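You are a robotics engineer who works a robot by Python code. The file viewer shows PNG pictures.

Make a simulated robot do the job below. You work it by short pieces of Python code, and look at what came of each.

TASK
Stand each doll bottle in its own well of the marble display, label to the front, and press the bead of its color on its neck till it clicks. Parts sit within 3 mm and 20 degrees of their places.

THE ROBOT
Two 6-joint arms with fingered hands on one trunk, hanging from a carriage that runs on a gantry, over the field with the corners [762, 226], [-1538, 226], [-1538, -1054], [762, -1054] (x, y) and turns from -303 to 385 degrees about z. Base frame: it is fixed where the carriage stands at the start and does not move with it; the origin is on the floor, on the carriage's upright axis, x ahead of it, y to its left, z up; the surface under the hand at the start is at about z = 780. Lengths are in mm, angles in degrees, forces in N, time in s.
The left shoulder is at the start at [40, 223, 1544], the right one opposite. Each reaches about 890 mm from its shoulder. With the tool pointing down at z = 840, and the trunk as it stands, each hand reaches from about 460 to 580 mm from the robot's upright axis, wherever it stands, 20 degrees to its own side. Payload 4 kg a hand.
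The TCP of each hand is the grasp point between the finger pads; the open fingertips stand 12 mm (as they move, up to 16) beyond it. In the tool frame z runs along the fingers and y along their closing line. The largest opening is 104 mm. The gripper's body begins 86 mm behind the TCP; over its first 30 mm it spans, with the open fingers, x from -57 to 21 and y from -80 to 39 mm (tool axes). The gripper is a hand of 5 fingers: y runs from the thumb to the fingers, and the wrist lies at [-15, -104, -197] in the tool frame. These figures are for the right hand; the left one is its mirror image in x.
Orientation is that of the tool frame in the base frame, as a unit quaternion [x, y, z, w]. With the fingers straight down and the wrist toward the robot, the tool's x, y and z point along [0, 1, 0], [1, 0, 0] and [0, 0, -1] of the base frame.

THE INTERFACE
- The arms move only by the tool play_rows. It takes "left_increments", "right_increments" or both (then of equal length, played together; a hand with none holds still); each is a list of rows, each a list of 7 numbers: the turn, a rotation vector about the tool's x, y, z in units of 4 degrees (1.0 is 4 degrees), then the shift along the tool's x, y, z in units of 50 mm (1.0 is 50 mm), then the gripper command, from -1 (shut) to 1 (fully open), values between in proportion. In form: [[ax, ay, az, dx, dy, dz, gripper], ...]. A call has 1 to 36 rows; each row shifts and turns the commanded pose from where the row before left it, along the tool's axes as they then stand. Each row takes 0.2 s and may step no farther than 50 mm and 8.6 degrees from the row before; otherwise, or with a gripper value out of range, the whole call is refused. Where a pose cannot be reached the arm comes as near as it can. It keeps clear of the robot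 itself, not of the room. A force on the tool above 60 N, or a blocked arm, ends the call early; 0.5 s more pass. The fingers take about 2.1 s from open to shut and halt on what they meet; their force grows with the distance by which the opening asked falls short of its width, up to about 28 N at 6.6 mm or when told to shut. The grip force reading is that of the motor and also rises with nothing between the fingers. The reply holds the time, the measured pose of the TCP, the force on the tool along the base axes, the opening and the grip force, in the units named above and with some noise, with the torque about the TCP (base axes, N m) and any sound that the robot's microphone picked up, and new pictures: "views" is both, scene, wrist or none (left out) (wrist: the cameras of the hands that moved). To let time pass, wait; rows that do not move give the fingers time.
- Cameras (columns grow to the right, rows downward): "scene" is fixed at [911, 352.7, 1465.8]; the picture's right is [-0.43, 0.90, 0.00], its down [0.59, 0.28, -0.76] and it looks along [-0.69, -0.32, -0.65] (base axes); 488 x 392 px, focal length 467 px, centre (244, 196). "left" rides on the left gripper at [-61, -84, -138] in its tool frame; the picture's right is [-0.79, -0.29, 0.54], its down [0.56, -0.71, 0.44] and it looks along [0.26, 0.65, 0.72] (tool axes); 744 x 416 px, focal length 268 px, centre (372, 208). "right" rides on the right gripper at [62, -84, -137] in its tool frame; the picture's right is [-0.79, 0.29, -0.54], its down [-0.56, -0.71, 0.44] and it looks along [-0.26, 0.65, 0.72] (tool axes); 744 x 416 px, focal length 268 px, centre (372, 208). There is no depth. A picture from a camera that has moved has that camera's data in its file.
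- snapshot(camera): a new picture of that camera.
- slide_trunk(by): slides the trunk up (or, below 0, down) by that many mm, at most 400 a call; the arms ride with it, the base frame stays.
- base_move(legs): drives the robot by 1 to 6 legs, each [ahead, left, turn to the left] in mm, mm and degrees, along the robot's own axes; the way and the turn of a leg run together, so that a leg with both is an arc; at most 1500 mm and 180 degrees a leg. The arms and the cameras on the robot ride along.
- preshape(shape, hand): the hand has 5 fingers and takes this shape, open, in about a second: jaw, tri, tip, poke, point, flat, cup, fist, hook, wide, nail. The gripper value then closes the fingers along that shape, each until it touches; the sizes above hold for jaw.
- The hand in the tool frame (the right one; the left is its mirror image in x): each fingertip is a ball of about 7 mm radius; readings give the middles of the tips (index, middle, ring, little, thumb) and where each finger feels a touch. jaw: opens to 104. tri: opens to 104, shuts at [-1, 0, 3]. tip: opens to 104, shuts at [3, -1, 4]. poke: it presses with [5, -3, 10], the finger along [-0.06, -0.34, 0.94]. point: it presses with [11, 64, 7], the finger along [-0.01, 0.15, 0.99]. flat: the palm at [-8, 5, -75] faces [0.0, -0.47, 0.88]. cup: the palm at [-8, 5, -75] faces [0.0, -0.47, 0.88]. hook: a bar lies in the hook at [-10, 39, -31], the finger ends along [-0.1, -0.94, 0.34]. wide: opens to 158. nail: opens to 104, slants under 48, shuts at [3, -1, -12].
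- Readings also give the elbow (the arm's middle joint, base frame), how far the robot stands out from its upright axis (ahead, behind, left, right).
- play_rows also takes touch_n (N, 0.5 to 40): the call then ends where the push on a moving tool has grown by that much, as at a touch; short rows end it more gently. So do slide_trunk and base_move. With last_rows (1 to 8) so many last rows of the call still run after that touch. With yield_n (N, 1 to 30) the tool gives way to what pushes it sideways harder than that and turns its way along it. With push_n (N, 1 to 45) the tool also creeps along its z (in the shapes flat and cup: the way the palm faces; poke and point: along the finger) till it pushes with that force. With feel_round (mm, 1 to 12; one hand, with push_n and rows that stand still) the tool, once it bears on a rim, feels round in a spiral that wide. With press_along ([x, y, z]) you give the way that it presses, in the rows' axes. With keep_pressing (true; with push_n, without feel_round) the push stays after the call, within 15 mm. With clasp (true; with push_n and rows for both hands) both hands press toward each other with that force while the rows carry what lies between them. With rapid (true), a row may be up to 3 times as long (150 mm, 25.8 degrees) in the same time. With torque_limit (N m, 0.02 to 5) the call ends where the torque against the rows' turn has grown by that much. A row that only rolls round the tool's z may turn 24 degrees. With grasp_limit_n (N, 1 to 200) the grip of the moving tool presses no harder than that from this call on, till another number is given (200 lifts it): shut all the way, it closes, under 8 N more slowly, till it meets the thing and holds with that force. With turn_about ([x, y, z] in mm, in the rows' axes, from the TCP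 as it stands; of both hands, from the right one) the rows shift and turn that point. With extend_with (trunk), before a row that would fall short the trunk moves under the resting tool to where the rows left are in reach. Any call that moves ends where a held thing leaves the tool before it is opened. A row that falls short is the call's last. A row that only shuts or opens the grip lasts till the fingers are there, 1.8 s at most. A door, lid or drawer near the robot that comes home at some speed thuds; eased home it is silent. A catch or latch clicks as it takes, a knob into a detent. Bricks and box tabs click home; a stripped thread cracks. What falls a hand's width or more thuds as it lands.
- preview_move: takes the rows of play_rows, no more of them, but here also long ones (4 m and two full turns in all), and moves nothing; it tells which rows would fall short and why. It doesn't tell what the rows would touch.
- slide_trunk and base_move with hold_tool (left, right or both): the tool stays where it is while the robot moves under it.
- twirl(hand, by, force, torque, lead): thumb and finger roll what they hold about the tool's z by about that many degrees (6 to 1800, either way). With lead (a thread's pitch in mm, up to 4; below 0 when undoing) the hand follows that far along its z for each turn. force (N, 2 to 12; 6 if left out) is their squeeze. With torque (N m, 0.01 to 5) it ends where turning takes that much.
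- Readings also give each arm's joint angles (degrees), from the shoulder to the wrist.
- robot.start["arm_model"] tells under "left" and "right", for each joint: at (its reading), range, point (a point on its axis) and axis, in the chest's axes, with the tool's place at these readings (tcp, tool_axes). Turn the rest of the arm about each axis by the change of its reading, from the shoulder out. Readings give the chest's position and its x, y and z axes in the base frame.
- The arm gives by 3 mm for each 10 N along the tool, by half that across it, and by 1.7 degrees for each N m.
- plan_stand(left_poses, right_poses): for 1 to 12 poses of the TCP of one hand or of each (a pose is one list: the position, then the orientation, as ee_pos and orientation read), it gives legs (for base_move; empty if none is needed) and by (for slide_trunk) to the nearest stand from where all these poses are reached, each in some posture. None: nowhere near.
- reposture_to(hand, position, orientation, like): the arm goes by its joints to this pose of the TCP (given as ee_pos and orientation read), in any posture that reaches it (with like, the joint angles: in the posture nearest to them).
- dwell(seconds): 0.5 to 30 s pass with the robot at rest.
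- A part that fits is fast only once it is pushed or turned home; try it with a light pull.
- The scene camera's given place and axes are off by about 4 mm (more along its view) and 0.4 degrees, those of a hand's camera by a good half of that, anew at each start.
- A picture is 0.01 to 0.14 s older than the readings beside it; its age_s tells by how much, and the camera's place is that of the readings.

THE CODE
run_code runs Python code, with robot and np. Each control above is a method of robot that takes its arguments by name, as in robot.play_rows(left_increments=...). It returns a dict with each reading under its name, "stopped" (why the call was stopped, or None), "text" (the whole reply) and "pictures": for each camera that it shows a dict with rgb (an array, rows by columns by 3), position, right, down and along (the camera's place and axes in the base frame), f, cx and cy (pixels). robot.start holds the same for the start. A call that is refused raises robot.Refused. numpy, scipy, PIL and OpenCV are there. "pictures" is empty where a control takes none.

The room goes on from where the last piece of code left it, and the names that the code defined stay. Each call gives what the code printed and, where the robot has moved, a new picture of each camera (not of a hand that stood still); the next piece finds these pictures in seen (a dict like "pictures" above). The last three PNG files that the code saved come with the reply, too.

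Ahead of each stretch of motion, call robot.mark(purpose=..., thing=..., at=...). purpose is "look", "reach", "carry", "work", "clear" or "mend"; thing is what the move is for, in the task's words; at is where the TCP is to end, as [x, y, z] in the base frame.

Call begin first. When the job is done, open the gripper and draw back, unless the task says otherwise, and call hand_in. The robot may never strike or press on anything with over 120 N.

Request:
begin()

```text
The code runs in /workdir/runs/start0.
clock: 0.0
left_ee_pos: [286.8, 388.9, 1053.1]
left_orientation: [0.707, 0.707, 0.0, 0.0]
left_contact_force: [0.5, -0.5, 1.3]
left_torque: [0.01, -0.02, 0.0]
left_grip_width: 103.7
left_grasp_force: 0.0
left_shape: jaw
left_fingertips: [[-11.4, 58.3, 2.8], [9.3, 58.8, 3.3], [30.9, 59.0, -0.1], [54.7, 55.0, -17.8], [0.1, -59.2, 2.7]]
left_joint angles: [-44.4, 41.7, 0.0, 124.2, 8.8, -41.0, 34.7]
left_elbow: [-121.3, 451.0, 1339.5]
right_ee_pos: [622.4, 27.4, 981.7]
right_orientation: [0.708, 0.706, 0.0, 0.0]
right_contact_force: [-0.1, -0.3, 0.9]
right_torque: [0.03, 0.02, 0.0]
right_grip_width: 103.7
right_grasp_force: 0.1
right_shape: jaw
right_fingertips: [[11.1, 58.3, 3.0], [-9.6, 60.0, 4.0], [-31.8, 59.4, -0.1], [-56.0, 54.7, -17.9], [-0.4, -58.7, 2.7]]
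right_joint angles: [34.2, -17.2, 0.0, 41.2, 153.4, 41.4, -160.3]
right_elbow: [252.0, -119.4, 1289.8]
trunk travel left (down, up): [-797.0, 3.0]
robot x, y, heading: [-1.6, 0.6, -0.1]
stands out: [698.0, 194.0, 531.0, 292.0]
chest position: [0.0, 0.0, 1545.3]
chest axes: [[1.0, 0.0, 0.0], [0.0, 1.0, 0.0], [0.0, 0.0, 1.0]]
at 0 s; pictures: scene, right, left
```

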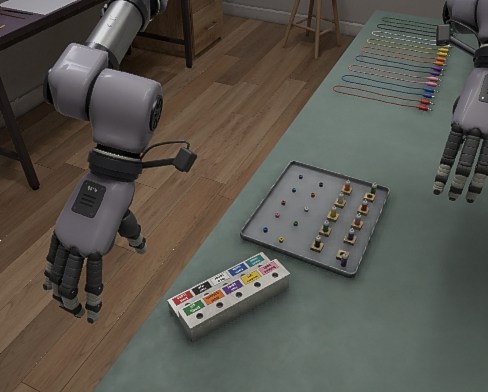

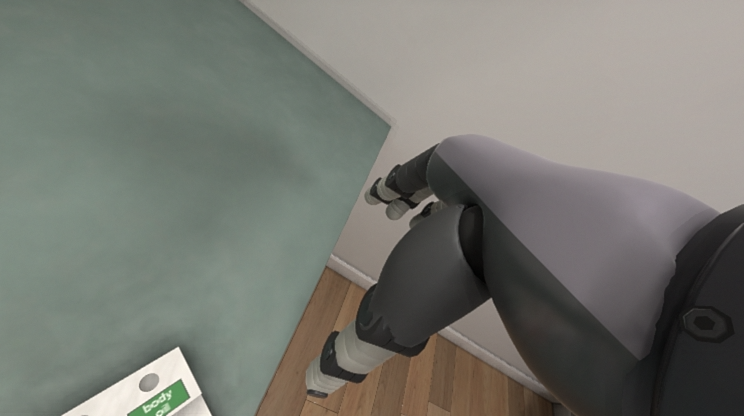

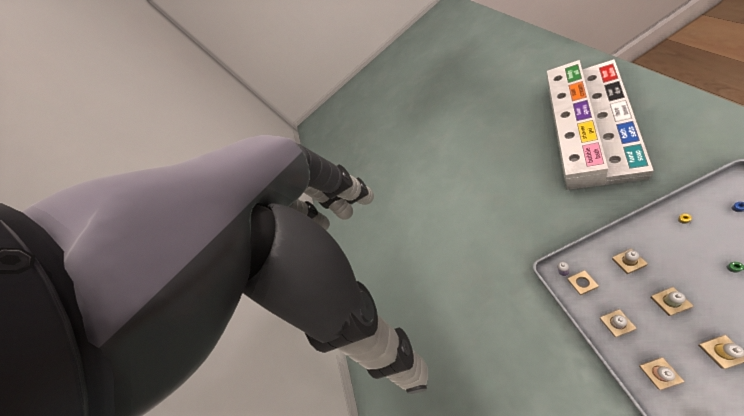

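```python
import numpy as np, cv2, json
from PIL import Image
st=robot.start
print(st.keys())
for k,v in st['pictures'].items():
    print(k,{a:(b if a!='rgb' else b.shape) for a,b in v.items()})
print(json.dumps(st['arm_model'],default=lambda o:np.array(o).tolist()))
def crop(p,x0,y0,x1,y1,s,name):
    im=p['rgb'] if isinstance(p,dict) else p
    c=np.array(im)[y0:y1,x0:x1].astype(np.uint8)
    c=cv2.resize(c,None,fx=s,fy=s,interpolation=cv2.INTER_CUBIC)
    Image.fromarray(c).save(name)
P0=st['pictures']
crop(P0['scene'],160,150,400,350,5,'a.png')
crop(P0['left'],520,40,744,210,6,'b.png')
crop(P0['left'],520,180,744,416,5,'c.png')
```

```text
dict_keys(['stopped', 'text', 'clock', 'left_ee_pos', 'left_orientation', 'left_contact_force', 'left_torque', 'left_grip_width', 'left_grasp_force', 'left_shape', 'left_fingertips', 'left_joint angles', 'left_elbow', 'right_ee_pos', 'right_orientation', 'right_contact_force', 'right_torque', 'right_grip_width', 'right_grasp_force', 'right_shape', 'right_fingertips', 'right_joint angles', 'right_elbow', 'trunk travel left (down, up)', 'robot x, y, heading', 'stands out', 'chest position', 'chest axes', 'pictures', 'arm_model'])
scene {'position': array([ 911. ,  352.7, 1465.8]), 'right': array([-0.4267,  0.9044,  0.    ]), 'down': array([ 0.5873,  0.2771, -0.7605]), 'along': array([-0.6878, -0.3245, -0.6494]), 'f': 467.1, 'cx': 244.0, 'cy': 196.0, 'age_s': 0.102, 'rgb': (392, 488, 3)}
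right {'position': array([ 537. ,   89.1, 1116.7]), 'right': array([ 0.288 , -0.7889,  0.543 ]), 'down': array([-0.7054, -0.5581, -0.437 ]), 'along': array([ 0.6478, -0.2572, -0.7172]), 'f': 268.5, 'cx': 372.0, 'cy': 208.0, 'age_s': 0.103, 'rgb': (416, 744, 3)}
left {'position': array([ 203.2,  328.5, 1189.1]), 'right': array([-0.2884, -0.7893, -0.542 ]), 'down': array([-0.7054,  0.5579, -0.4372]), 'along': array([ 0.6474,  0.2563, -0.7177]), 'f': 268.5, 'cx': 372.0, 'cy': 208.0, 'age_s': 0.111, 'rgb': (416, 744, 3)}
{"left": {"at": [-44.37, 41.69, 0.0, 124.22, 8.75, -41.02, 34.75], "range": [[-66.0, 170.0], [-23.0, 147.0], [0.0, 0.0], [2.0, 144.0], [-164.0, 164.0], [-115.0, 115.0], [-172.0, 172.0]], "point": [[40.0, 152.3, 0.0], [40.0, 223.0, 0.0], [-13.9, 291.7, -55.1], [-118.0, 451.9, -204.9], [-31.5, 431.6, -257.6], [182.8, 404.4, -294.5], [215.9, 404.4, -338.4]], "axis": [[0.0, -1.0, 0.0], [0.7149, 0.0, -0.6992], [0.0, 0.0, 0.0], [-0.4651, -0.7467, -0.4755], [-0.8848, 0.374, 0.278], [-0.4552, -0.8217, -0.343], [-0.6019, 0.0, 0.7986]], "slides": [false, false, false, false, false, false, false], "tcp": [287.3, 389.4, -491.8], "tool_axes": [[0.0, 1.0, 0.0], [1.0, 0.0, 0.0], [0.0, 0.0, -1.0]]}, "right": {"at": [34.17, -17.23, 0.0, 41.25, 153.44, 41.42, -160.33], "range": [[-66.0, 170.0], [-23.0, 147.0], [0.0, 0.0], [2.0, 144.0], [-164.0, 164.0], [-115.0, 115.0], [-172.0, 172.0]], "point": [[40.0, -152.4, 0.0], [40.0, -223.0, 0.0], [95.4, -192.4, -81.6], [249.6, -121.1, -254.9], [335.3, -93.1, -305.6], [517.7, 12.6, -365.3], [550.9, 12.6, -409.3]], "axis": [[0.0, -1.0, 0.0], [-0.8274, 0.0, -0.5616], [0.0, 0.0, 0.0], [0.1663, -0.9551, -0.2451], [0.9488, 0.2227, -0.2239], [-0.2688, 0.9416, -0.2026], [0.6019, 0.0, -0.7986]], "slides": [false, false, false, false, false, false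, false], "tcp": [622.2, 27.6, -562.6], "tool_axes": [[0.0, 1.0, 0.0], [1.0, 0.0, 0.0001], [0.0001, 0.0, -1.0]]}}
at 0 s; pictures: a.png, b.png, c.png
```

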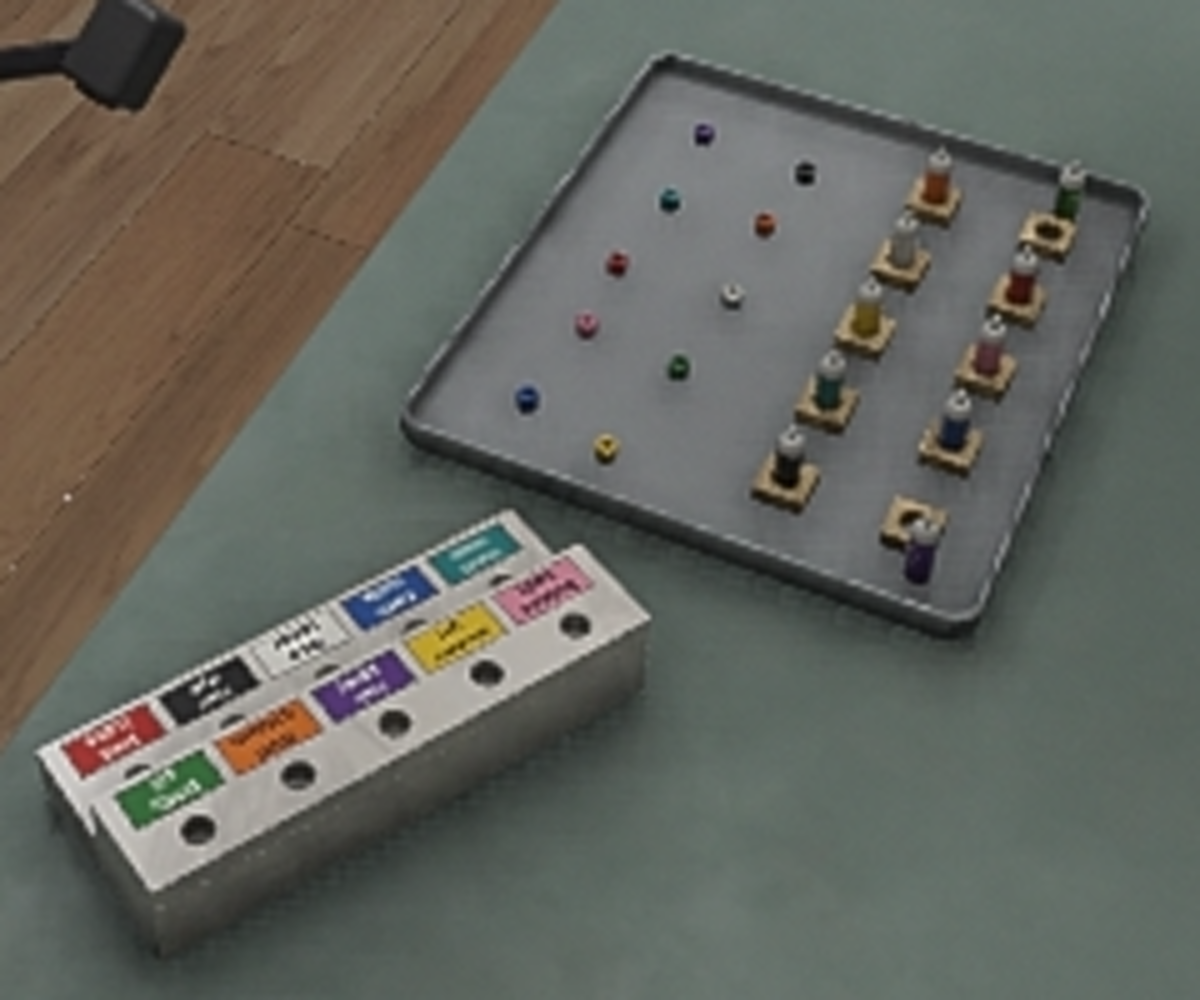

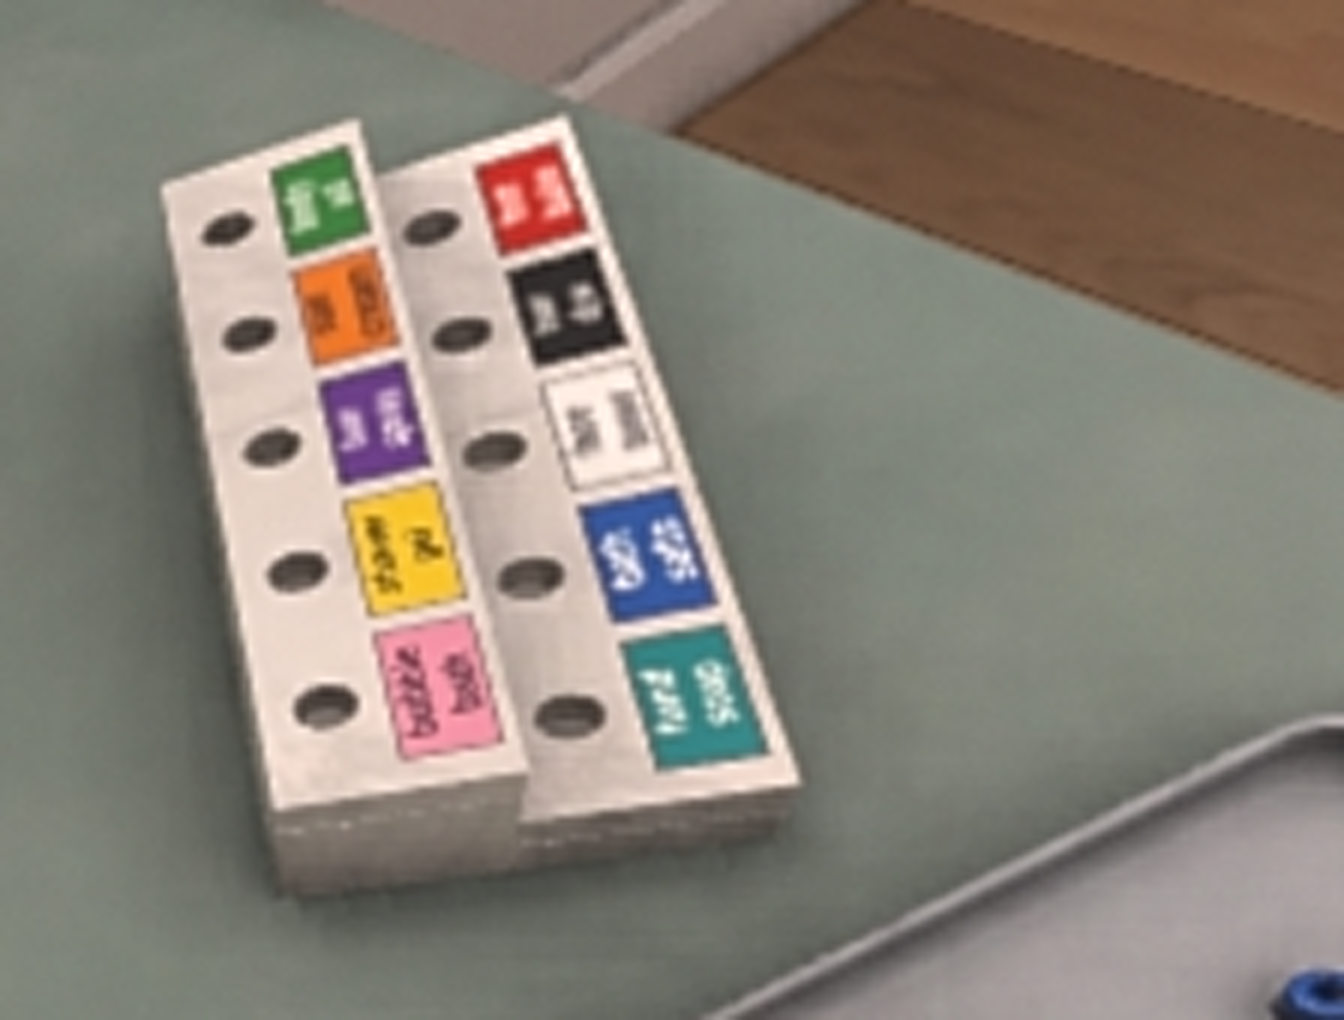

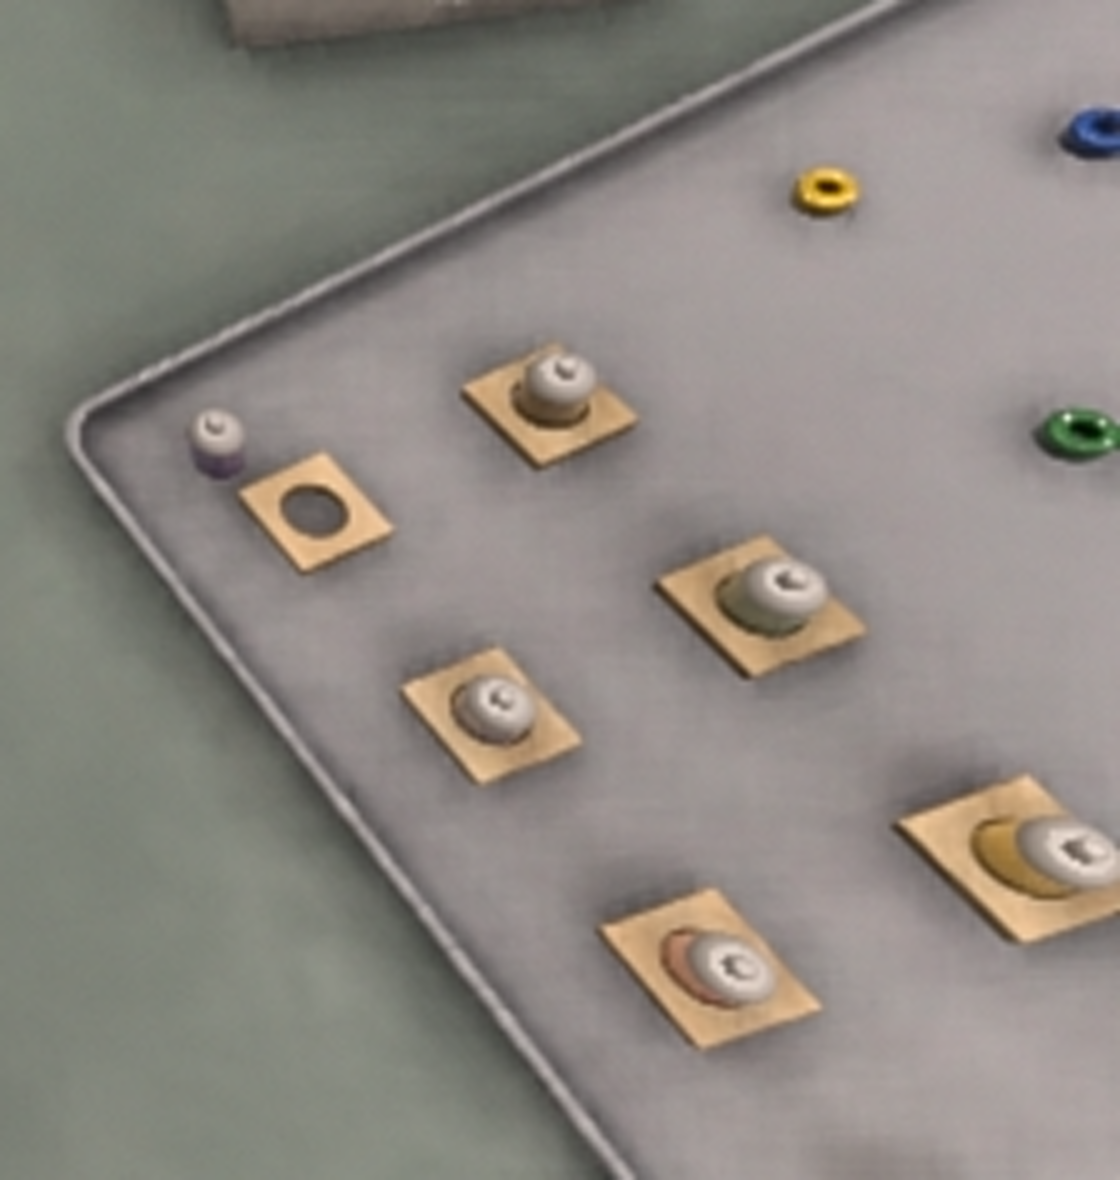

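```python
from scipy.spatial.transform import Rotation as Rot
from scipy.optimize import least_squares
def snap(cam,n=1):
    ps=[]
    for i in range(n):
        r=robot.snapshot(camera=cam)
        ps.append(r['pictures'][cam])
    p=dict(ps[0])
    p['rgb']=np.mean([q['rgb'].astype(float) for q in ps],0)
    for k in ['position','right','down','along']:
        p[k]=np.mean([q[k] for q in ps],0)
    p['all']=ps
    return p
def ray(p,u,v):
    d=p['along']+(u-p['cx'])/p['f']*p['right']+(v-p['cy'])/p['f']*p['down']
    return p['position'],d/np.linalg.norm(d)
def onz(p,u,v,z):
    o,d=ray(p,u,v); return o+d*(z-o[2])/d[2]
def proj(p,X):
    X=np.asarray(X,float)-p['position']
    z=X@p['along']
    return np.stack([p['cx']+p['f']*(X@p['right'])/z,p['cy']+p['f']*(X@p['down'])/z],-1)
def tri(obs):
    A=np.zeros((3,3));b=np.zeros(3)
    for p,u,v in obs:
        o,d=ray(p,u,v);M=np.eye(3)-np.outer(d,d);A+=M;b+=M@o
    X=np.linalg.solve(A,b)
    return X,[np.round(proj(p,X)-[u,v],1) for p,u,v in obs]
r=robot.snapshot(camera='scene');print(r.keys());print(r['text'])
S0=snap('scene',8);L0=snap('left',8);R0=snap('right',4)
print([q['position'] for q in L0['all']])
print(np.std([q['rgb'].astype(float) for q in S0['all']],0).mean())
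def crop(p,x0,y0,x1,y1,s,name,gain=1.0):
    im=p['rgb'] if isinstance(p,dict) else p
    c=np.array(im,dtype=np.float32)[y0:y1,x0:x1]*gain
    c=cv2.resize(c,None,fx=s,fy=s,interpolation=cv2.INTER_CUBIC)
    c=np.clip(c,0,255).astype(np.uint8)
    if name: Image.fromarray(c).save(name)
    return c
crop(S0,295,165,395,280,10,'a.png',1.5)
# triangulate wells
def cs(x,y): return (160+(x+.5)/5-.5,150+(y+.5)/5-.5)
def cb(x,y): return (520+(x+.5)/6-.5,40+(y+.5)/6-.5)
def cc(x,y): return (520+(x+.5)/5-.5,180+(y+.5)/5-.5)
for n,a,b in [('green',(198,829),(227,228)),('orange',(298,775),(249,334)),('purple',(394,722),(272,447)),('yellow',(486,673),(298,571)),('pink',(575,625),(326,706)),('corner',(650,616),(274,808)),('corner',(157,890),(163,187)),('corner',(37,755),(567,118)),('corner',(513,510),(800,782))]:
    print(n,tri([(S0,*cs(*a)),(L0,*cb(*b))]))
for n,a,b in [('ybead',(606,446),(827,187)),('gbead',(679,365),(1080,430)),('blk',(792,430),(565,368)),('purp',(925,520),(214,426)),('hole',(914,519),(314,510)),('blue',(962,395),(501,698)),('pink',(997,318),(740,966))]:
    print(n,tri([(S0,*cs(*a)),(L0,*cc(*b))]))
```

```text
dict_keys(['stopped', 'text', 'taken', 'pictures'])
taken
[array([ 203.2,  328.5, 1189.1]), array([ 203.2,  328.5, 1189.1]), array([ 203.2,  328.5, 1189.1]), array([ 203.2,  328.5, 1189.1]), array([ 203.2,  328.5, 1189.1]), array([ 203.2,  328.5, 1189.1]), array([ 203.2,  328.5, 1189.1]), array([ 203.2,  328.5, 1189.1])]
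0.6908628092577035
green (array([532.81420107,  94.28424148, 822.76223779]), [array([0.4, 0.4]), array([ 0.6, -0.5])])
orange (array([499.80461548, 113.78379635, 822.5240269 ]), [array([0.4, 0.4]), array([ 0.6, -0.5])])
purple (array([466.85139044, 133.401955  , 823.06886604]), [array([0.4, 0.3]), array([ 0.6, -0.5])])
yellow (array([434.06269137, 152.87115134, 822.8581553 ]), [array([0.3, 0.3]), array([ 0.5, -0.4])])
pink (array([401.16322076, 172.51444791, 823.11536916]), [array([0.3, 0.2]), array([ 0.4, -0.3])])
corner (array([386.59030276, 195.32383279, 823.8449773 ]), [array([0.3, 0.2]), array([ 0.5, -0.3])])
corner (array([558.23897086,  93.22722   , 822.63593251]), [array([0.2, 0.2]), array([ 0.2, -0.2])])
corner (array([516.97853572,  19.52035856, 800.5503533 ]), [array([0.3, 0.3]), array([ 0.5, -0.5])])
corner (array([343.6010206 , 123.81371809, 803.94935956]), [array([0.1, 0.1]), array([ 0.3, -0.2])])
ybead (array([286.68062837, 140.29101303, 792.918637  ]), [array([0.3, 0.3]), array([ 0.9, -0.4])])
gbead (array([230.18345638, 150.190991  , 792.98860043]), [array([0.2, 0.2]), array([ 0.9, -0.3])])
blk (array([272.89413078, 210.95091165, 819.8738152 ]), [array([0.4, 0.3]), array([ 1. , -0.4])])
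purp (array([294.47753651, 270.13816429, 817.85481728]), [array([0.4, 0.2]), array([ 0.6, -0.3])])
hole (array([274.33248742, 262.86871498, 795.37436037]), [array([0.2, 0.1]), array([ 0.3, -0.1])])
blue (array([226.64505001, 264.77751812, 820.86225859]), [array([0.1, 0.1]), array([ 0.3, -0.1])])
pink (array([179.3635784 , 265.89211518, 823.14611562]), [array([0.1, 0. ]), array([ 0.2, -0. ])])
at 0 s; pictures: a.png
```

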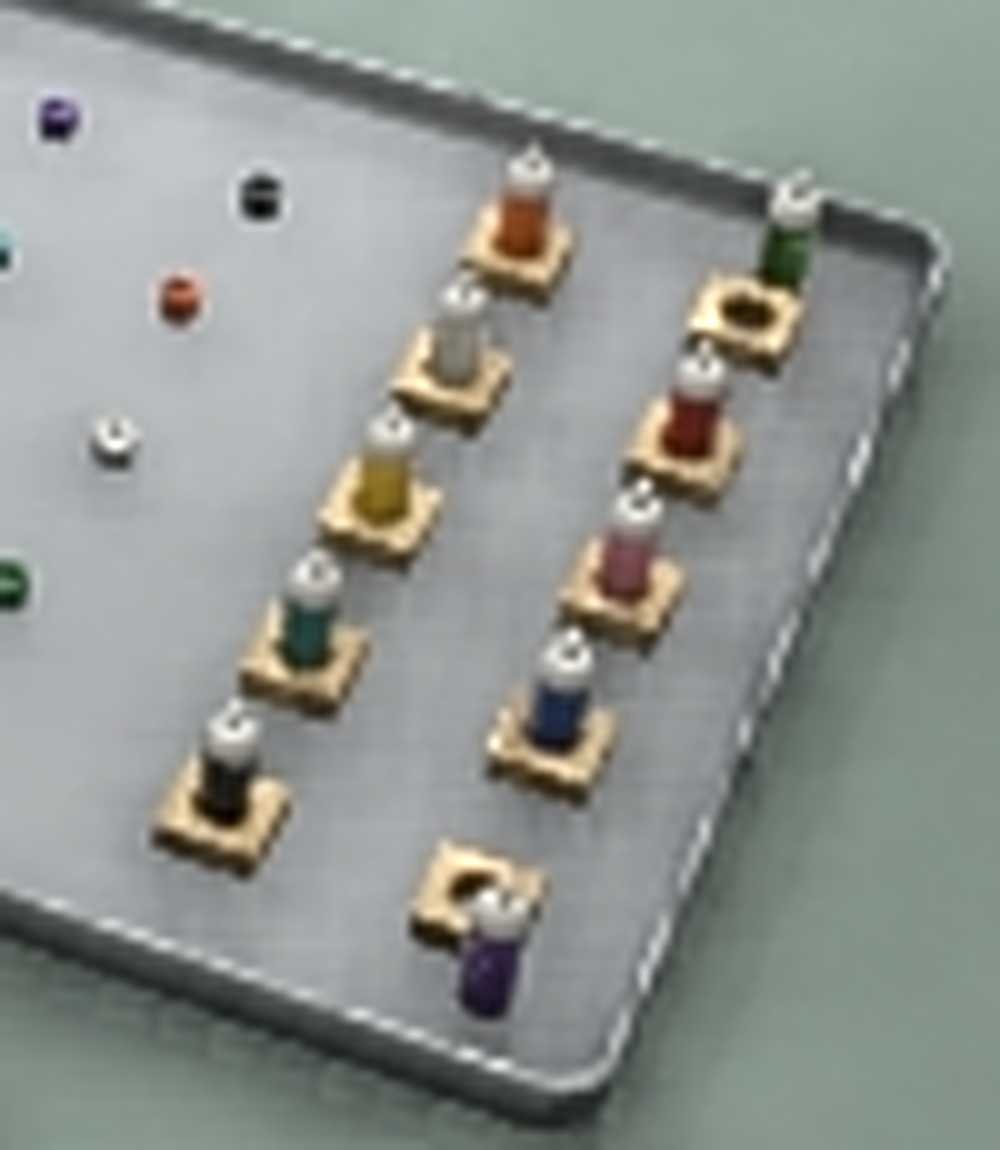

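```python
from PIL import ImageDraw
def ortho(p,x0,x1,y0,y1,z,s,name=None,gain=1.0,grid=50):
    xs=np.arange(x0,x1,1/s);ys=np.arange(y1,y0,-1/s)
    X,Y=np.meshgrid(xs,ys)
    uv=proj(p,np.stack([X,Y,np.full_like(X,z)],-1)).astype(np.float32)
    im=cv2.remap(np.array(p['rgb'],np.float32)*gain,uv[...,0],uv[...,1],cv2.INTER_CUBIC)
    im=Image.fromarray(np.clip(im,0,255).astype(np.uint8))
    d=ImageDraw.Draw(im)
    if grid:
        for x in np.arange(np.ceil(x0/grid)*grid,x1,grid):
            d.line([((x-x0)*s,0),((x-x0)*s,8)],fill=(255,0,0));d.text(((x-x0)*s+2,8),str(int(x)),fill=(255,255,0))
            for y in np.arange(np.ceil(y0/grid)*grid,y1,grid):
                u,v=(x-x0)*s,(y1-y)*s
                d.line([(u-3,v),(u+3,v)],fill=(255,0,0));d.line([(u,v-3),(u,v+3)],fill=(255,0,0))
        for y in np.arange(np.ceil(y0/grid)*grid,y1,grid):
            d.text((2,(y1-y)*s),str(int(y)),fill=(255,255,0))
    if name: im.save(name)
    return np.array(im)
ortho(S0,-50,700,-100,450,785,1.8,'a.png',1.4)
ortho(L0,-50,700,-100,450,785,1.8,'b.png')
crop(S0,0,0,488,392,3,'c.png',1.3);
```

```text
at 0 s; pictures: a.png, b.png, c.png
```

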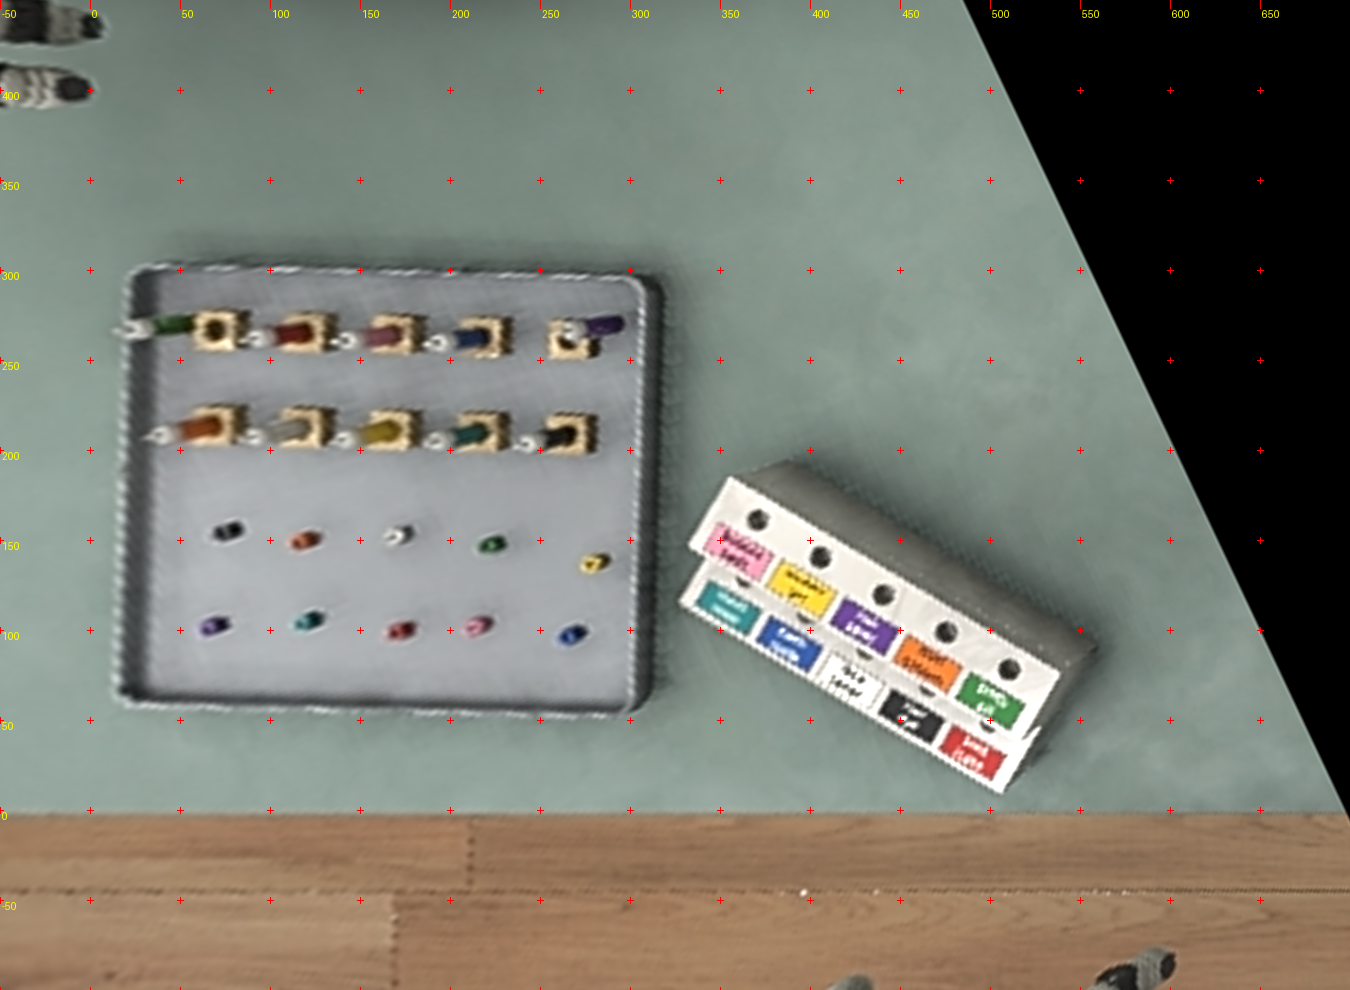

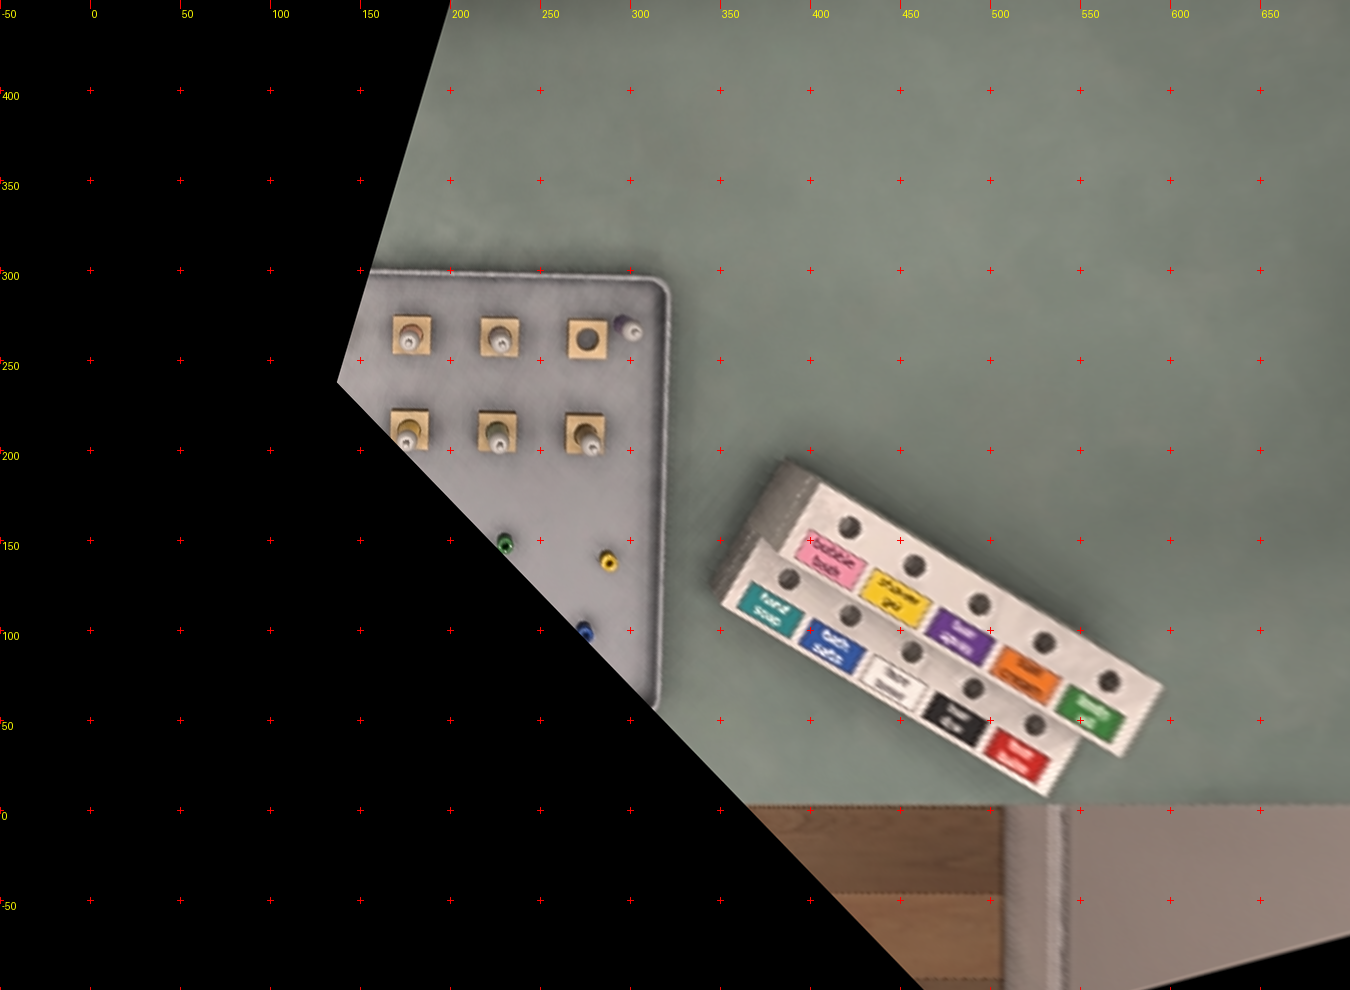

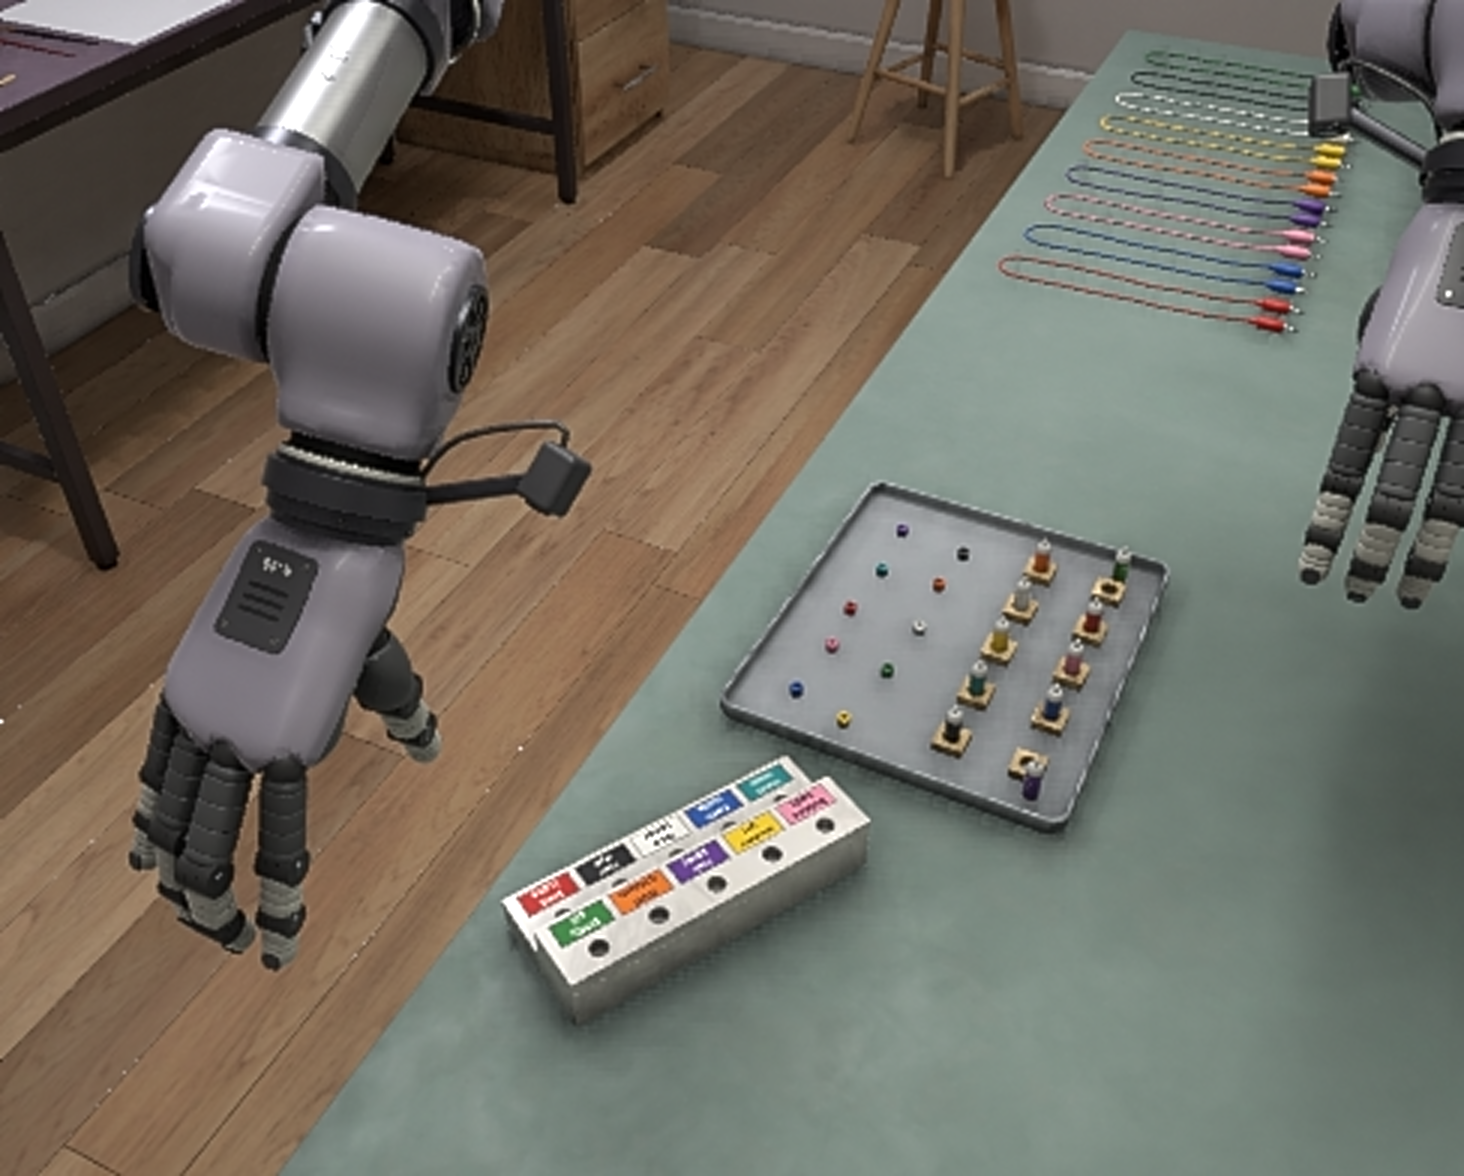

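```python
np.set_printoptions(precision=2,suppress=True,linewidth=160)
AM=st['arm_model']
def fk(hand,q,pts=False):
    m=AM[hand];R=np.eye(3);t=np.zeros(3);P=[]
    for i in range(7):
        a=np.array(m['axis'][i],float);p=np.array(m['point'][i],float)
        P.append(R@p+t)
        if np.linalg.norm(a)<.5: continue
        Ri=Rot.from_rotvec(a/np.linalg.norm(a)*np.radians(q[i]-m['at'][i])).as_matrix()
        t=t+R@(p-Ri@p);R=R@Ri
    T=np.array(m['tool_axes'],float).T
    if pts: return np.array(P)
    return R@np.array(m['tcp'])+t,R@T
idx=[0,1,3,4,5,6]
def ik(hand,pos,Rm,q0):
    rg=np.array(AM[hand]['range'])[idx]
    def f(x):
        q=np.zeros(7);q[idx]=x
        p,R=fk(hand,q)
        return np.r_[p-pos,200*Rot.from_matrix(R@Rm.T).as_rotvec()]
    x0=np.clip(np.array(q0,float)[idx],rg[:,0]+.1,rg[:,1]-.1)
    s=least_squares(f,x0,bounds=(rg[:,0],rg[:,1]),xtol=1e-6,ftol=1e-8,max_nfev=60)
    q=np.zeros(7);q[idx]=s.x
    return q,np.linalg.norm(s.fun),np.min(np.minimum(s.x-rg[:,0],rg[:,1]-s.x))
def Rz(a): return Rot.from_euler('z',a,degrees=True).as_matrix()
RD=np.array([[0,1,0],[1,0,0],[0,0,-1.]]).T
def Rdown(yaw): return Rz(yaw)@RD
def ikw(hand,pos,Rm,stand,q0):
    x,y,h,cz=stand
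    return ik(hand,Rz(-h)@(np.array(pos)-[x,y,cz]),Rz(-h)@Rm,q0)
for n,a in [('teal',(569,716)),('blue',(530,578)),('white',(494,450)),('black',(461,334)),('red',(432,226)),('riserfoot',(522,822)),('frontcorner',(800,782)),('fc2',(567,118))]:
    print(n,onz(L0,*cb(*a),803))
print(onz(L0,*cb(527,771),823),onz(L0,*cb(358,121),823))
# reach map in chest frame
import time
for hand,q0 in [('right',AM['right']['at']),('right',[-20,40,0,100,-9,-41,-35])]:
  for dz in [-730,-600]:
    for yaw in [0,45]:
        print(hand,q0[4],'dz',dz,'yaw',yaw)
        for x in [600,500,400,300]:
            row=[]
            for y in [200,100,0,-100,-200,-300,-400]:
                q,e,m=ik(hand,np.array([x,y,dz]),Rdown(yaw),q0)
                row.append('   --   ' if e>1 else '%3d/%4d'%(m,q[5]))
            print(x,' '.join(row))
```

```text
teal [379.95 137.25 803.  ]
blue [412.42 117.98 803.  ]
white [445.38  98.39 803.  ]
black [478.    79.08 803.  ]
red [510.7   59.35 803.  ]
riserfoot [365.07 159.65 803.  ]
frontcorner [343.94 123.69 803.  ]
fc2 [514.82  22.39 803.  ]
[365.3  160.14 823.  ] [536.4   58.02 823.  ]
right 153.44 dz -730 yaw 0
600    --       --       --       --       --       --       --   
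500    --       --       --       --       --       --       --   
400    --       --      6/  22    --       --       --       --   
300    --       --      4/  19    --       --       --       --   
right 153.44 dz -730 yaw 45
600    --       --       --       --       --       --       --   
500    --       --       --       --       --       --       --   
400    --       --       --       --       --       --      6/ -48
300    --       --       --     11/ -41  24/ -44  37/ -44  48/ -46
right 153.44 dz -600 yaw 0
600    --       --      8/  37    --       --       --       --   
500    --       --       --       --       --       --       --   
400    --       --       --       --       --       --       --   
300    --       --       --       --       --       --       --   
right 153.44 dz -600 yaw 45
600    --       --       --       --       --      2/ -46    --   
500    --       --       --       --       --       --       --   
400    --       --       --       --       --       --     54/ -58
300    --       --       --       --       --     36/ -54  40/ -46
right -9 dz -730 yaw 0
600    --       --       --       --       --       --       --   
500    --       --       --     13/  -8  17/ -11  25/ -16    --   
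400    --       --      2/ -16   7/ -14  15/ -19  26/ -21  37/ -22
300    --       --      1/ -13   6/ -10  14/ -16  26/ -19  39/ -19
right -9 dz -730 yaw 45
600    --       --       --       --       --       --       --   
500    --       --       --       --       --       --       --   
400    --       --      3/ -31  13/ -39  24/ -44  35/ -46  31/ -49
300    --       --      0/ -33  11/ -41  24/ -44  37/ -44  48/ -46
right -9 dz -600 yaw 0
600    --       --       --      6/ -35  15/ -39  26/ -40  36/ -38
500    --       --       --      1/ -41  13/ -46  26/ -47  39/ -44
400    --       --       --       --     11/ -46  28/ -46  44/ -42
300    --       --       --       --      8/ -41  29/ -41  34/ -34
right -9 dz -600 yaw 45
600    --       --      4/ -38  13/ -49  23/ -54  30/ -54    --   
500    --       --       --     10/ -60  23/ -63  36/ -63  47/ -62
400    --       --       --      7/ -63  24/ -65  40/ -61  54/ -58
300    --       --       --      3/ -62  24/ -62  36/ -54  40/ -46
at 0 s; pictures: none, as the robot has not moved
```

```python
import itertools
pts=[]
for p in [(55,270),(295,270),(80,212)]:
    for yw in [-35,30]: pts.append((np.array([*p,808.]),yw))
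for p in [(75,100),(275,100)]: pts.append((np.array([*p,795.]),-15))
for p in [(380,137),(510,59),(533,94)]:
    pts.append((np.array([*p,820.]),-31))
pts.append((np.array([533,94,890.]),-31));pts.append((np.array([55,270,880.]),0))
qL=AM['left']['at']
def score(stand,verbose=False):
    ms=[]
    for p,yw in pts:
        q,e,m=ikw('left',p,Rdown(yw),stand,qL)
        if verbose: print(p,yw,q,round(e,1),round(m))
        if e>1: 
            if not verbose: return -1
        ms.append(min(m,(-q[5]-5),q[3]-25))
        if ms[-1]<10 and not verbose: return ms[-1]
    return min(ms)
t=time.time();res=[]
for h in [20,40,60]:
  for cz in [1380,1460]:
    for a in [380,440,500]:
      for l in [250,330,400]:
        c=np.array([290,160,0])-Rz(h)@[a,l,0]
        s=(c[0],c[1],h,cz)
        res.append((score(s),h,cz,a,l,c[:2].round()))
res.sort(key=lambda r:-r[0])
for r in res[:12]: print(r)
print(time.time()-t)
```

```text
(np.float64(9.655484542061238), 40, 1380, 380, 330, array([ 211., -337.]))
(np.float64(9.607370518469263), 20, 1460, 380, 250, array([  18., -205.]))
(np.float64(8.095339200581778), 40, 1460, 380, 250, array([ 160., -276.]))
(np.float64(7.401856532631875), 20, 1380, 500, 330, array([ -67., -321.]))
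(np.float64(7.219408439680926), 20, 1460, 440, 400, array([  13., -366.]))
(np.float64(5.944595956265667), 20, 1380, 440, 400, array([  13., -366.]))
(np.float64(5.685389128920054), 40, 1380, 440, 330, array([ 165., -376.]))
(np.float64(4.681982896967472), 40, 1380, 380, 250, array([ 160., -276.]))
(np.float64(3.9107705669505), 20, 1460, 380, 330, array([  46., -280.]))
(np.float64(2.781312691803632), 20, 1460, 380, 400, array([  70., -346.]))
(np.float64(0.6011559504390078), 20, 1380, 380, 330, array([  46., -280.]))
(-1, 20, 1380, 380, 250, array([  18., -205.]))
2.297840118408203
at 0 s; pictures: none, as the robot has not moved
```

```python
from scipy.optimize import minimize
def score2(stand):
    ms=[]
    for p,yw in pts:
        q,e,m=ikw('left',p,Rdown(yw),stand,qL)
        ms.append(min(m,(-q[5]-5),q[3]-25)-e)
    return min(ms)
for s0 in [(160,-300,40,1420),(20,-260,20,1440),(250,-350,55,1420)]:
    s0=np.array(s0,float)
    r=minimize(lambda s:-score2(s),s0,method='Nelder-Mead',options=dict(maxfev=110,initial_simplex=np.vstack([s0,s0+np.diag([40,40,8,40])])))
    print(r.x,-r.fun)
    score(r.x,True)
```

```text
[ 166.48 -372.74   38.92 1370.19] 16.836369597852517
[ 55. 270. 808.] -35 [   3.87   49.75    0.     56.65   89.68  -82.07 -108.33] 0.0 33
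[ 55. 270. 808.] 30 [-30.67  56.91   0.    89.06  72.68 -22.97 -22.01] 0.0 35
[295. 270. 808.] -35 [ 32.44  25.78   0.    43.77  59.16 -83.37 -98.19] 0.0 32
[295. 270. 808.] 30 [  5.66  23.08   0.    80.89  32.59 -51.33 -16.05] 0.0 46
[ 80. 212. 808.] -35 [-11.59  52.22   0.    78.26  93.89 -71.51 -96.57] 0.0 43
[ 80. 212. 808.] 30 [-37.22  52.01   0.    99.31  47.76 -21.84  -0.81] 0.0 29
[ 75. 100. 795.] -15 [-41.53  56.78   0.   105.2   89.25 -34.77 -68.84] 0.0 24
[275. 100. 795.] -15 [ -9.13  21.33   0.   100.35  51.01 -67.79 -56.05] 0.0 44
[380. 137. 820.] -31 [ 14.41  12.5    0.    80.99  47.3  -83.79 -72.06] 0.0 31
[510.  59. 820.] -31 [ 23.36  -6.09   0.    69.27  28.98 -79.09 -70.33] 0.0 17
[533.  94. 820.] -31 [ 32.29  -4.     0.    55.27  31.84 -74.84 -73.21] 0.0 19
[533.  94. 890.] -31 [ 30.4   -4.67   0.    71.02  29.99 -86.65 -65.86] 0.0 18
[ 55. 270. 880.] 0 [-34.26  78.07   0.    87.   125.42 -34.89 -75.86] 0.0 32
[  20.59 -205.24   22.55 1436.38] 9.944203021356993
[ 55. 270. 808.] -35 [-33.05  45.48   0.    93.73  87.6  -45.12 -82.22] 0.0 33
[ 55. 270. 808.] 30 [-42.3   26.22   0.    97.76   2.31 -19.55  29.5 ] 0.0 24
[295. 270. 808.] -35 [  6.14  19.97   0.    73.81  55.87 -66.74 -73.42] 0.0 43
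[295. 270. 808.] 30 [ -6.05   7.01   0.    83.77   1.03 -41.11   9.95] 0.0 30
[ 80. 212. 808.] -35 [-34.21  36.8    0.   102.02  71.92 -46.86 -72.21] 0.0 32
[ 80. 212. 808.] 30 [-41.54  15.37   0.   102.4   -2.96 -24.88  23.71] 0.0 24
[ 75. 100. 795.] -15 [-43.54  12.96   0.   110.49  41.65 -38.49 -52.66] 0.0 22
[275. 100. 795.] -15 [-14.73  -3.15   0.    96.18  24.13 -53.95 -48.69] 0.0 20
[380. 137. 820.] -31 [  6.36  -0.67   0.    80.43  31.23 -66.25 -61.17] 0.0 22
[510.  59. 820.] -31 [ 25.66 -13.05   0.    50.56  19.9  -53.66 -58.97] 0.0 10
[533.  94. 820.] -31 [ 35.7   -9.63   0.    34.97  26.34 -48.83 -63.23] 0.0 13
[533.  94. 890.] -31 [ 28.4  -11.48   0.    59.92  19.37 -65.14 -54.74] 0.0 12
[ 55. 270. 880.] 0 [-54.7   51.42   0.   112.47  35.6  -14.94  -0.76] 0.0 11
[ 202.31 -399.66   48.27 1308.33] 10.659946373213247
[ 55. 270. 808.] -35 [  23.53   44.46    0.     50.96   75.03  -96.87 -109.28] 0.0 18
[ 55. 270. 808.] 30 [-15.33  57.68   0.    89.18  75.57 -40.14 -29.08] 0.0 51
[295. 270. 808.] -35 [  45.94   20.23    0.     35.66   50.4   -90.7  -101.56] 0.0 24
[295. 270. 808.] 30 [ 16.06  19.47   0.    81.58  32.87 -63.7  -23.42] 0.0 42
[ 80. 212. 808.] -35 [  5.06  48.35   0.    76.74  85.19 -88.89 -94.79] 0.0 26
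[ 80. 212. 808.] 30 [-26.4   58.22   0.   102.46  61.45 -34.03 -11.96] 0.0 40
[ 75. 100. 795.] -15 [-33.23  65.06   0.   107.76  94.35 -44.43 -68.25] 0.0 33
[275. 100. 795.] -15 [ -0.26  19.93   0.   103.59  51.65 -82.34 -57.19] 0.0 33
[380. 137. 820.] -31 [ 22.67   7.77   0.    81.7   44.04 -95.88 -73.72] 0.0 19
[510.  59. 820.] -31 [ 27.86 -11.44   0.    72.66  25.42 -90.31 -72.22] 0.0 12
[533.  94. 820.] -31 [ 36.7   -9.34   0.    58.4   28.08 -85.07 -74.22] 0.0 14
[533.  94. 890.] -31 [ 36.84 -10.41   0.    70.8   27.17 -95.98 -67.98] 0.0 13
[ 55. 270. 880.] 0 [ -7.29  67.08   0.    85.13 101.02 -60.92 -64.17] 0.0 54
at 0 s; pictures: none, as the robot has not moved
```

```python
STAND=(165,-370,39,1385)
def Rq(q): return Rot.from_quat(q).as_matrix()
def camR(p): return np.stack([p['right'],p['down'],p['along']],1)
def orth(M):
    U,_,V=np.linalg.svd(M);return U@V
CAMT={}
for h,p in [('left',L0),('right',R0)]:
    Rt=Rq(st[h+'_orientation'])
    CAMT[h]=(Rt.T@(p['position']-np.array(st[h+'_ee_pos'])),orth(Rt.T@camR(p)))
    print(h,CAMT[h])
U=np.array([0.860,-0.511,0]);F=np.array([-0.511,-0.860,0]);Z=np.array([0,0,1.])
Dc=np.array([456,116,820.])
def obs_pose(u,f,z,off,roll):
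    C=Dc+u*U+f*F+z*Z
    a=(Dc-C)/np.linalg.norm(Dc-C);r=np.cross(a,Z);r/=np.linalg.norm(r);d=np.cross(a,r)
    Rc=np.stack([r,d,a],1)@Rot.from_euler('z',roll,degrees=True).as_matrix()@Rot.from_euler('y',off,degrees=True).as_matrix()
    Rt=Rc@CAMT['right'][1].T
    return C-Rt@CAMT['right'][0],Rt,C,Rc
def toW(P,stand): return (Rz(stand[2])@np.array(P).T).T+[stand[0],stand[1],stand[3]]
for roll in [-20,0,20]:
    pos,Rt,C,Rc=obs_pose(10,230,100,33,roll)
    print('roll',roll,'tcp',pos,'cam',C,'z',Rt[:,2],'y',Rt[:,1],'thumb',pos+Rt@[0,-60,2],'little',pos+Rt@[-55,55,-18])
    for q0 in [AM['right']['at'],[-20,40,0,100,-9,-41,-35],[-20,10,0,100,0,30,0]]:
        q,e,m=ikw('right',pos,Rt,STAND,q0)
        print('  ',q,round(e,1),round(m),toW(fk('right',q,True),STAND)[[3,5]].ravel())
for p,yw in pts[6:]:
    q,e,m=ikw('left',p,Rdown(yw),STAND,qL);print(p,toW(fk('left',q,True),STAND)[[3,5]].ravel())
```

```text
left (array([ -60.4,  -83.6, -136. ]), array([[-0.79,  0.56,  0.26],
       [-0.29, -0.71,  0.65],
       [ 0.54,  0.44,  0.72]]))
right (array([  61.46,  -85.57, -135.  ]), array([[-0.79, -0.56, -0.26],
       [ 0.29, -0.7 ,  0.65],
       [-0.54,  0.44,  0.72]]))
roll -20 tcp [493.96 -19.02 863.97] cam [347.07 -86.91 920.  ] z [ 0.39  0.53 -0.75] y [0.61 0.46 0.64] thumb [458.   -45.81 824.05] little [558.65 -42.03 904.71]
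   [ -10.62  -23.      0.     75.94  153.53  -14.43 -169.22] 20.3 0 [ 229.56 -431.7  1068.14  368.59 -186.58  918.07]
   [ -10.62  -23.      0.     75.94  153.53  -14.43 -169.22] 20.3 0 [ 229.56 -431.7  1068.14  368.59 -186.58  918.08]
   [  -8.31  -23.      0.     74.72 -164.     -1.54  149.09] 45.8 0 [ 239.5  -423.65 1067.24  400.89 -174.36  962.3 ]
roll 0 tcp [482.55 -27.94 833.43] cam [347.07 -86.91 920.  ] z [ 0.25  0.6  -0.76] y [0.83 0.28 0.49] thumb [433.51 -43.33 802.4 ] little [551.28 -64.75 850.59]
   [ -12.17  -23.      0.     75.25  164.     -8.43 -161.25] 6.5 0 [ 222.93 -437.07 1069.03  360.15 -191.95  919.44]
   [ -12.17  -23.      0.     75.25  164.     -8.43 -161.25] 6.5 0 [ 222.93 -437.07 1069.03  360.15 -191.95  919.44]
   [  -9.88  -23.      0.     69.22 -164.     -8.74  167.64] 24.1 0 [ 232.75 -429.12 1067.8   373.64 -182.45  931.75]
roll 20 tcp [462.17 -30.24 806.57] cam [347.07 -86.91 920.  ] z [ 0.13  0.69 -0.71] y [0.96 0.09 0.27] thumb [404.86 -34.46 789.2 ] little [526.31 -77.06 798.39]
   [ -13.13  -23.      0.     74.25  164.     -3.32 -142.4 ] 12.3 0 [ 218.81 -440.4  1069.7   350.34 -197.39  911.79]
   [ -13.07  -23.      0.     74.87  160.46   -2.61 -138.81] 12.3 0 [ 219.09 -440.18 1069.65  351.5  -197.62  911.08]
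   [ -10.33  -23.      0.     65.05 -151.16   -7.21  172.  ] 24.9 0 [ 230.82 -430.68 1068.    367.3  -189.59  920.8 ]
[ 75. 100. 795.] [-199.38  -27.76 1201.74  -22.05  141.52  992.31]
[275. 100. 795.] [ -31.27  -92.41 1060.17  177.95  141.52  992.31]
[380. 137. 820.] [ 101.83  -45.23 1066.77  298.16  203.67 1017.31]
[510.  59. 820.] [ 208.56  -96.38 1084.43  428.16  125.67 1017.31]
[533.  94. 820.] [ 237.98  -56.67 1114.92  451.16  160.67 1017.31]
[533.  94. 890.] [ 229.79  -69.04 1104.73  451.15  160.67 1087.31]
[ 55. 270. 880.] [-171.     67.43 1280.93  -49.49  284.99 1077.31]
at 0 s; pictures: none, as the robot has not moved
```

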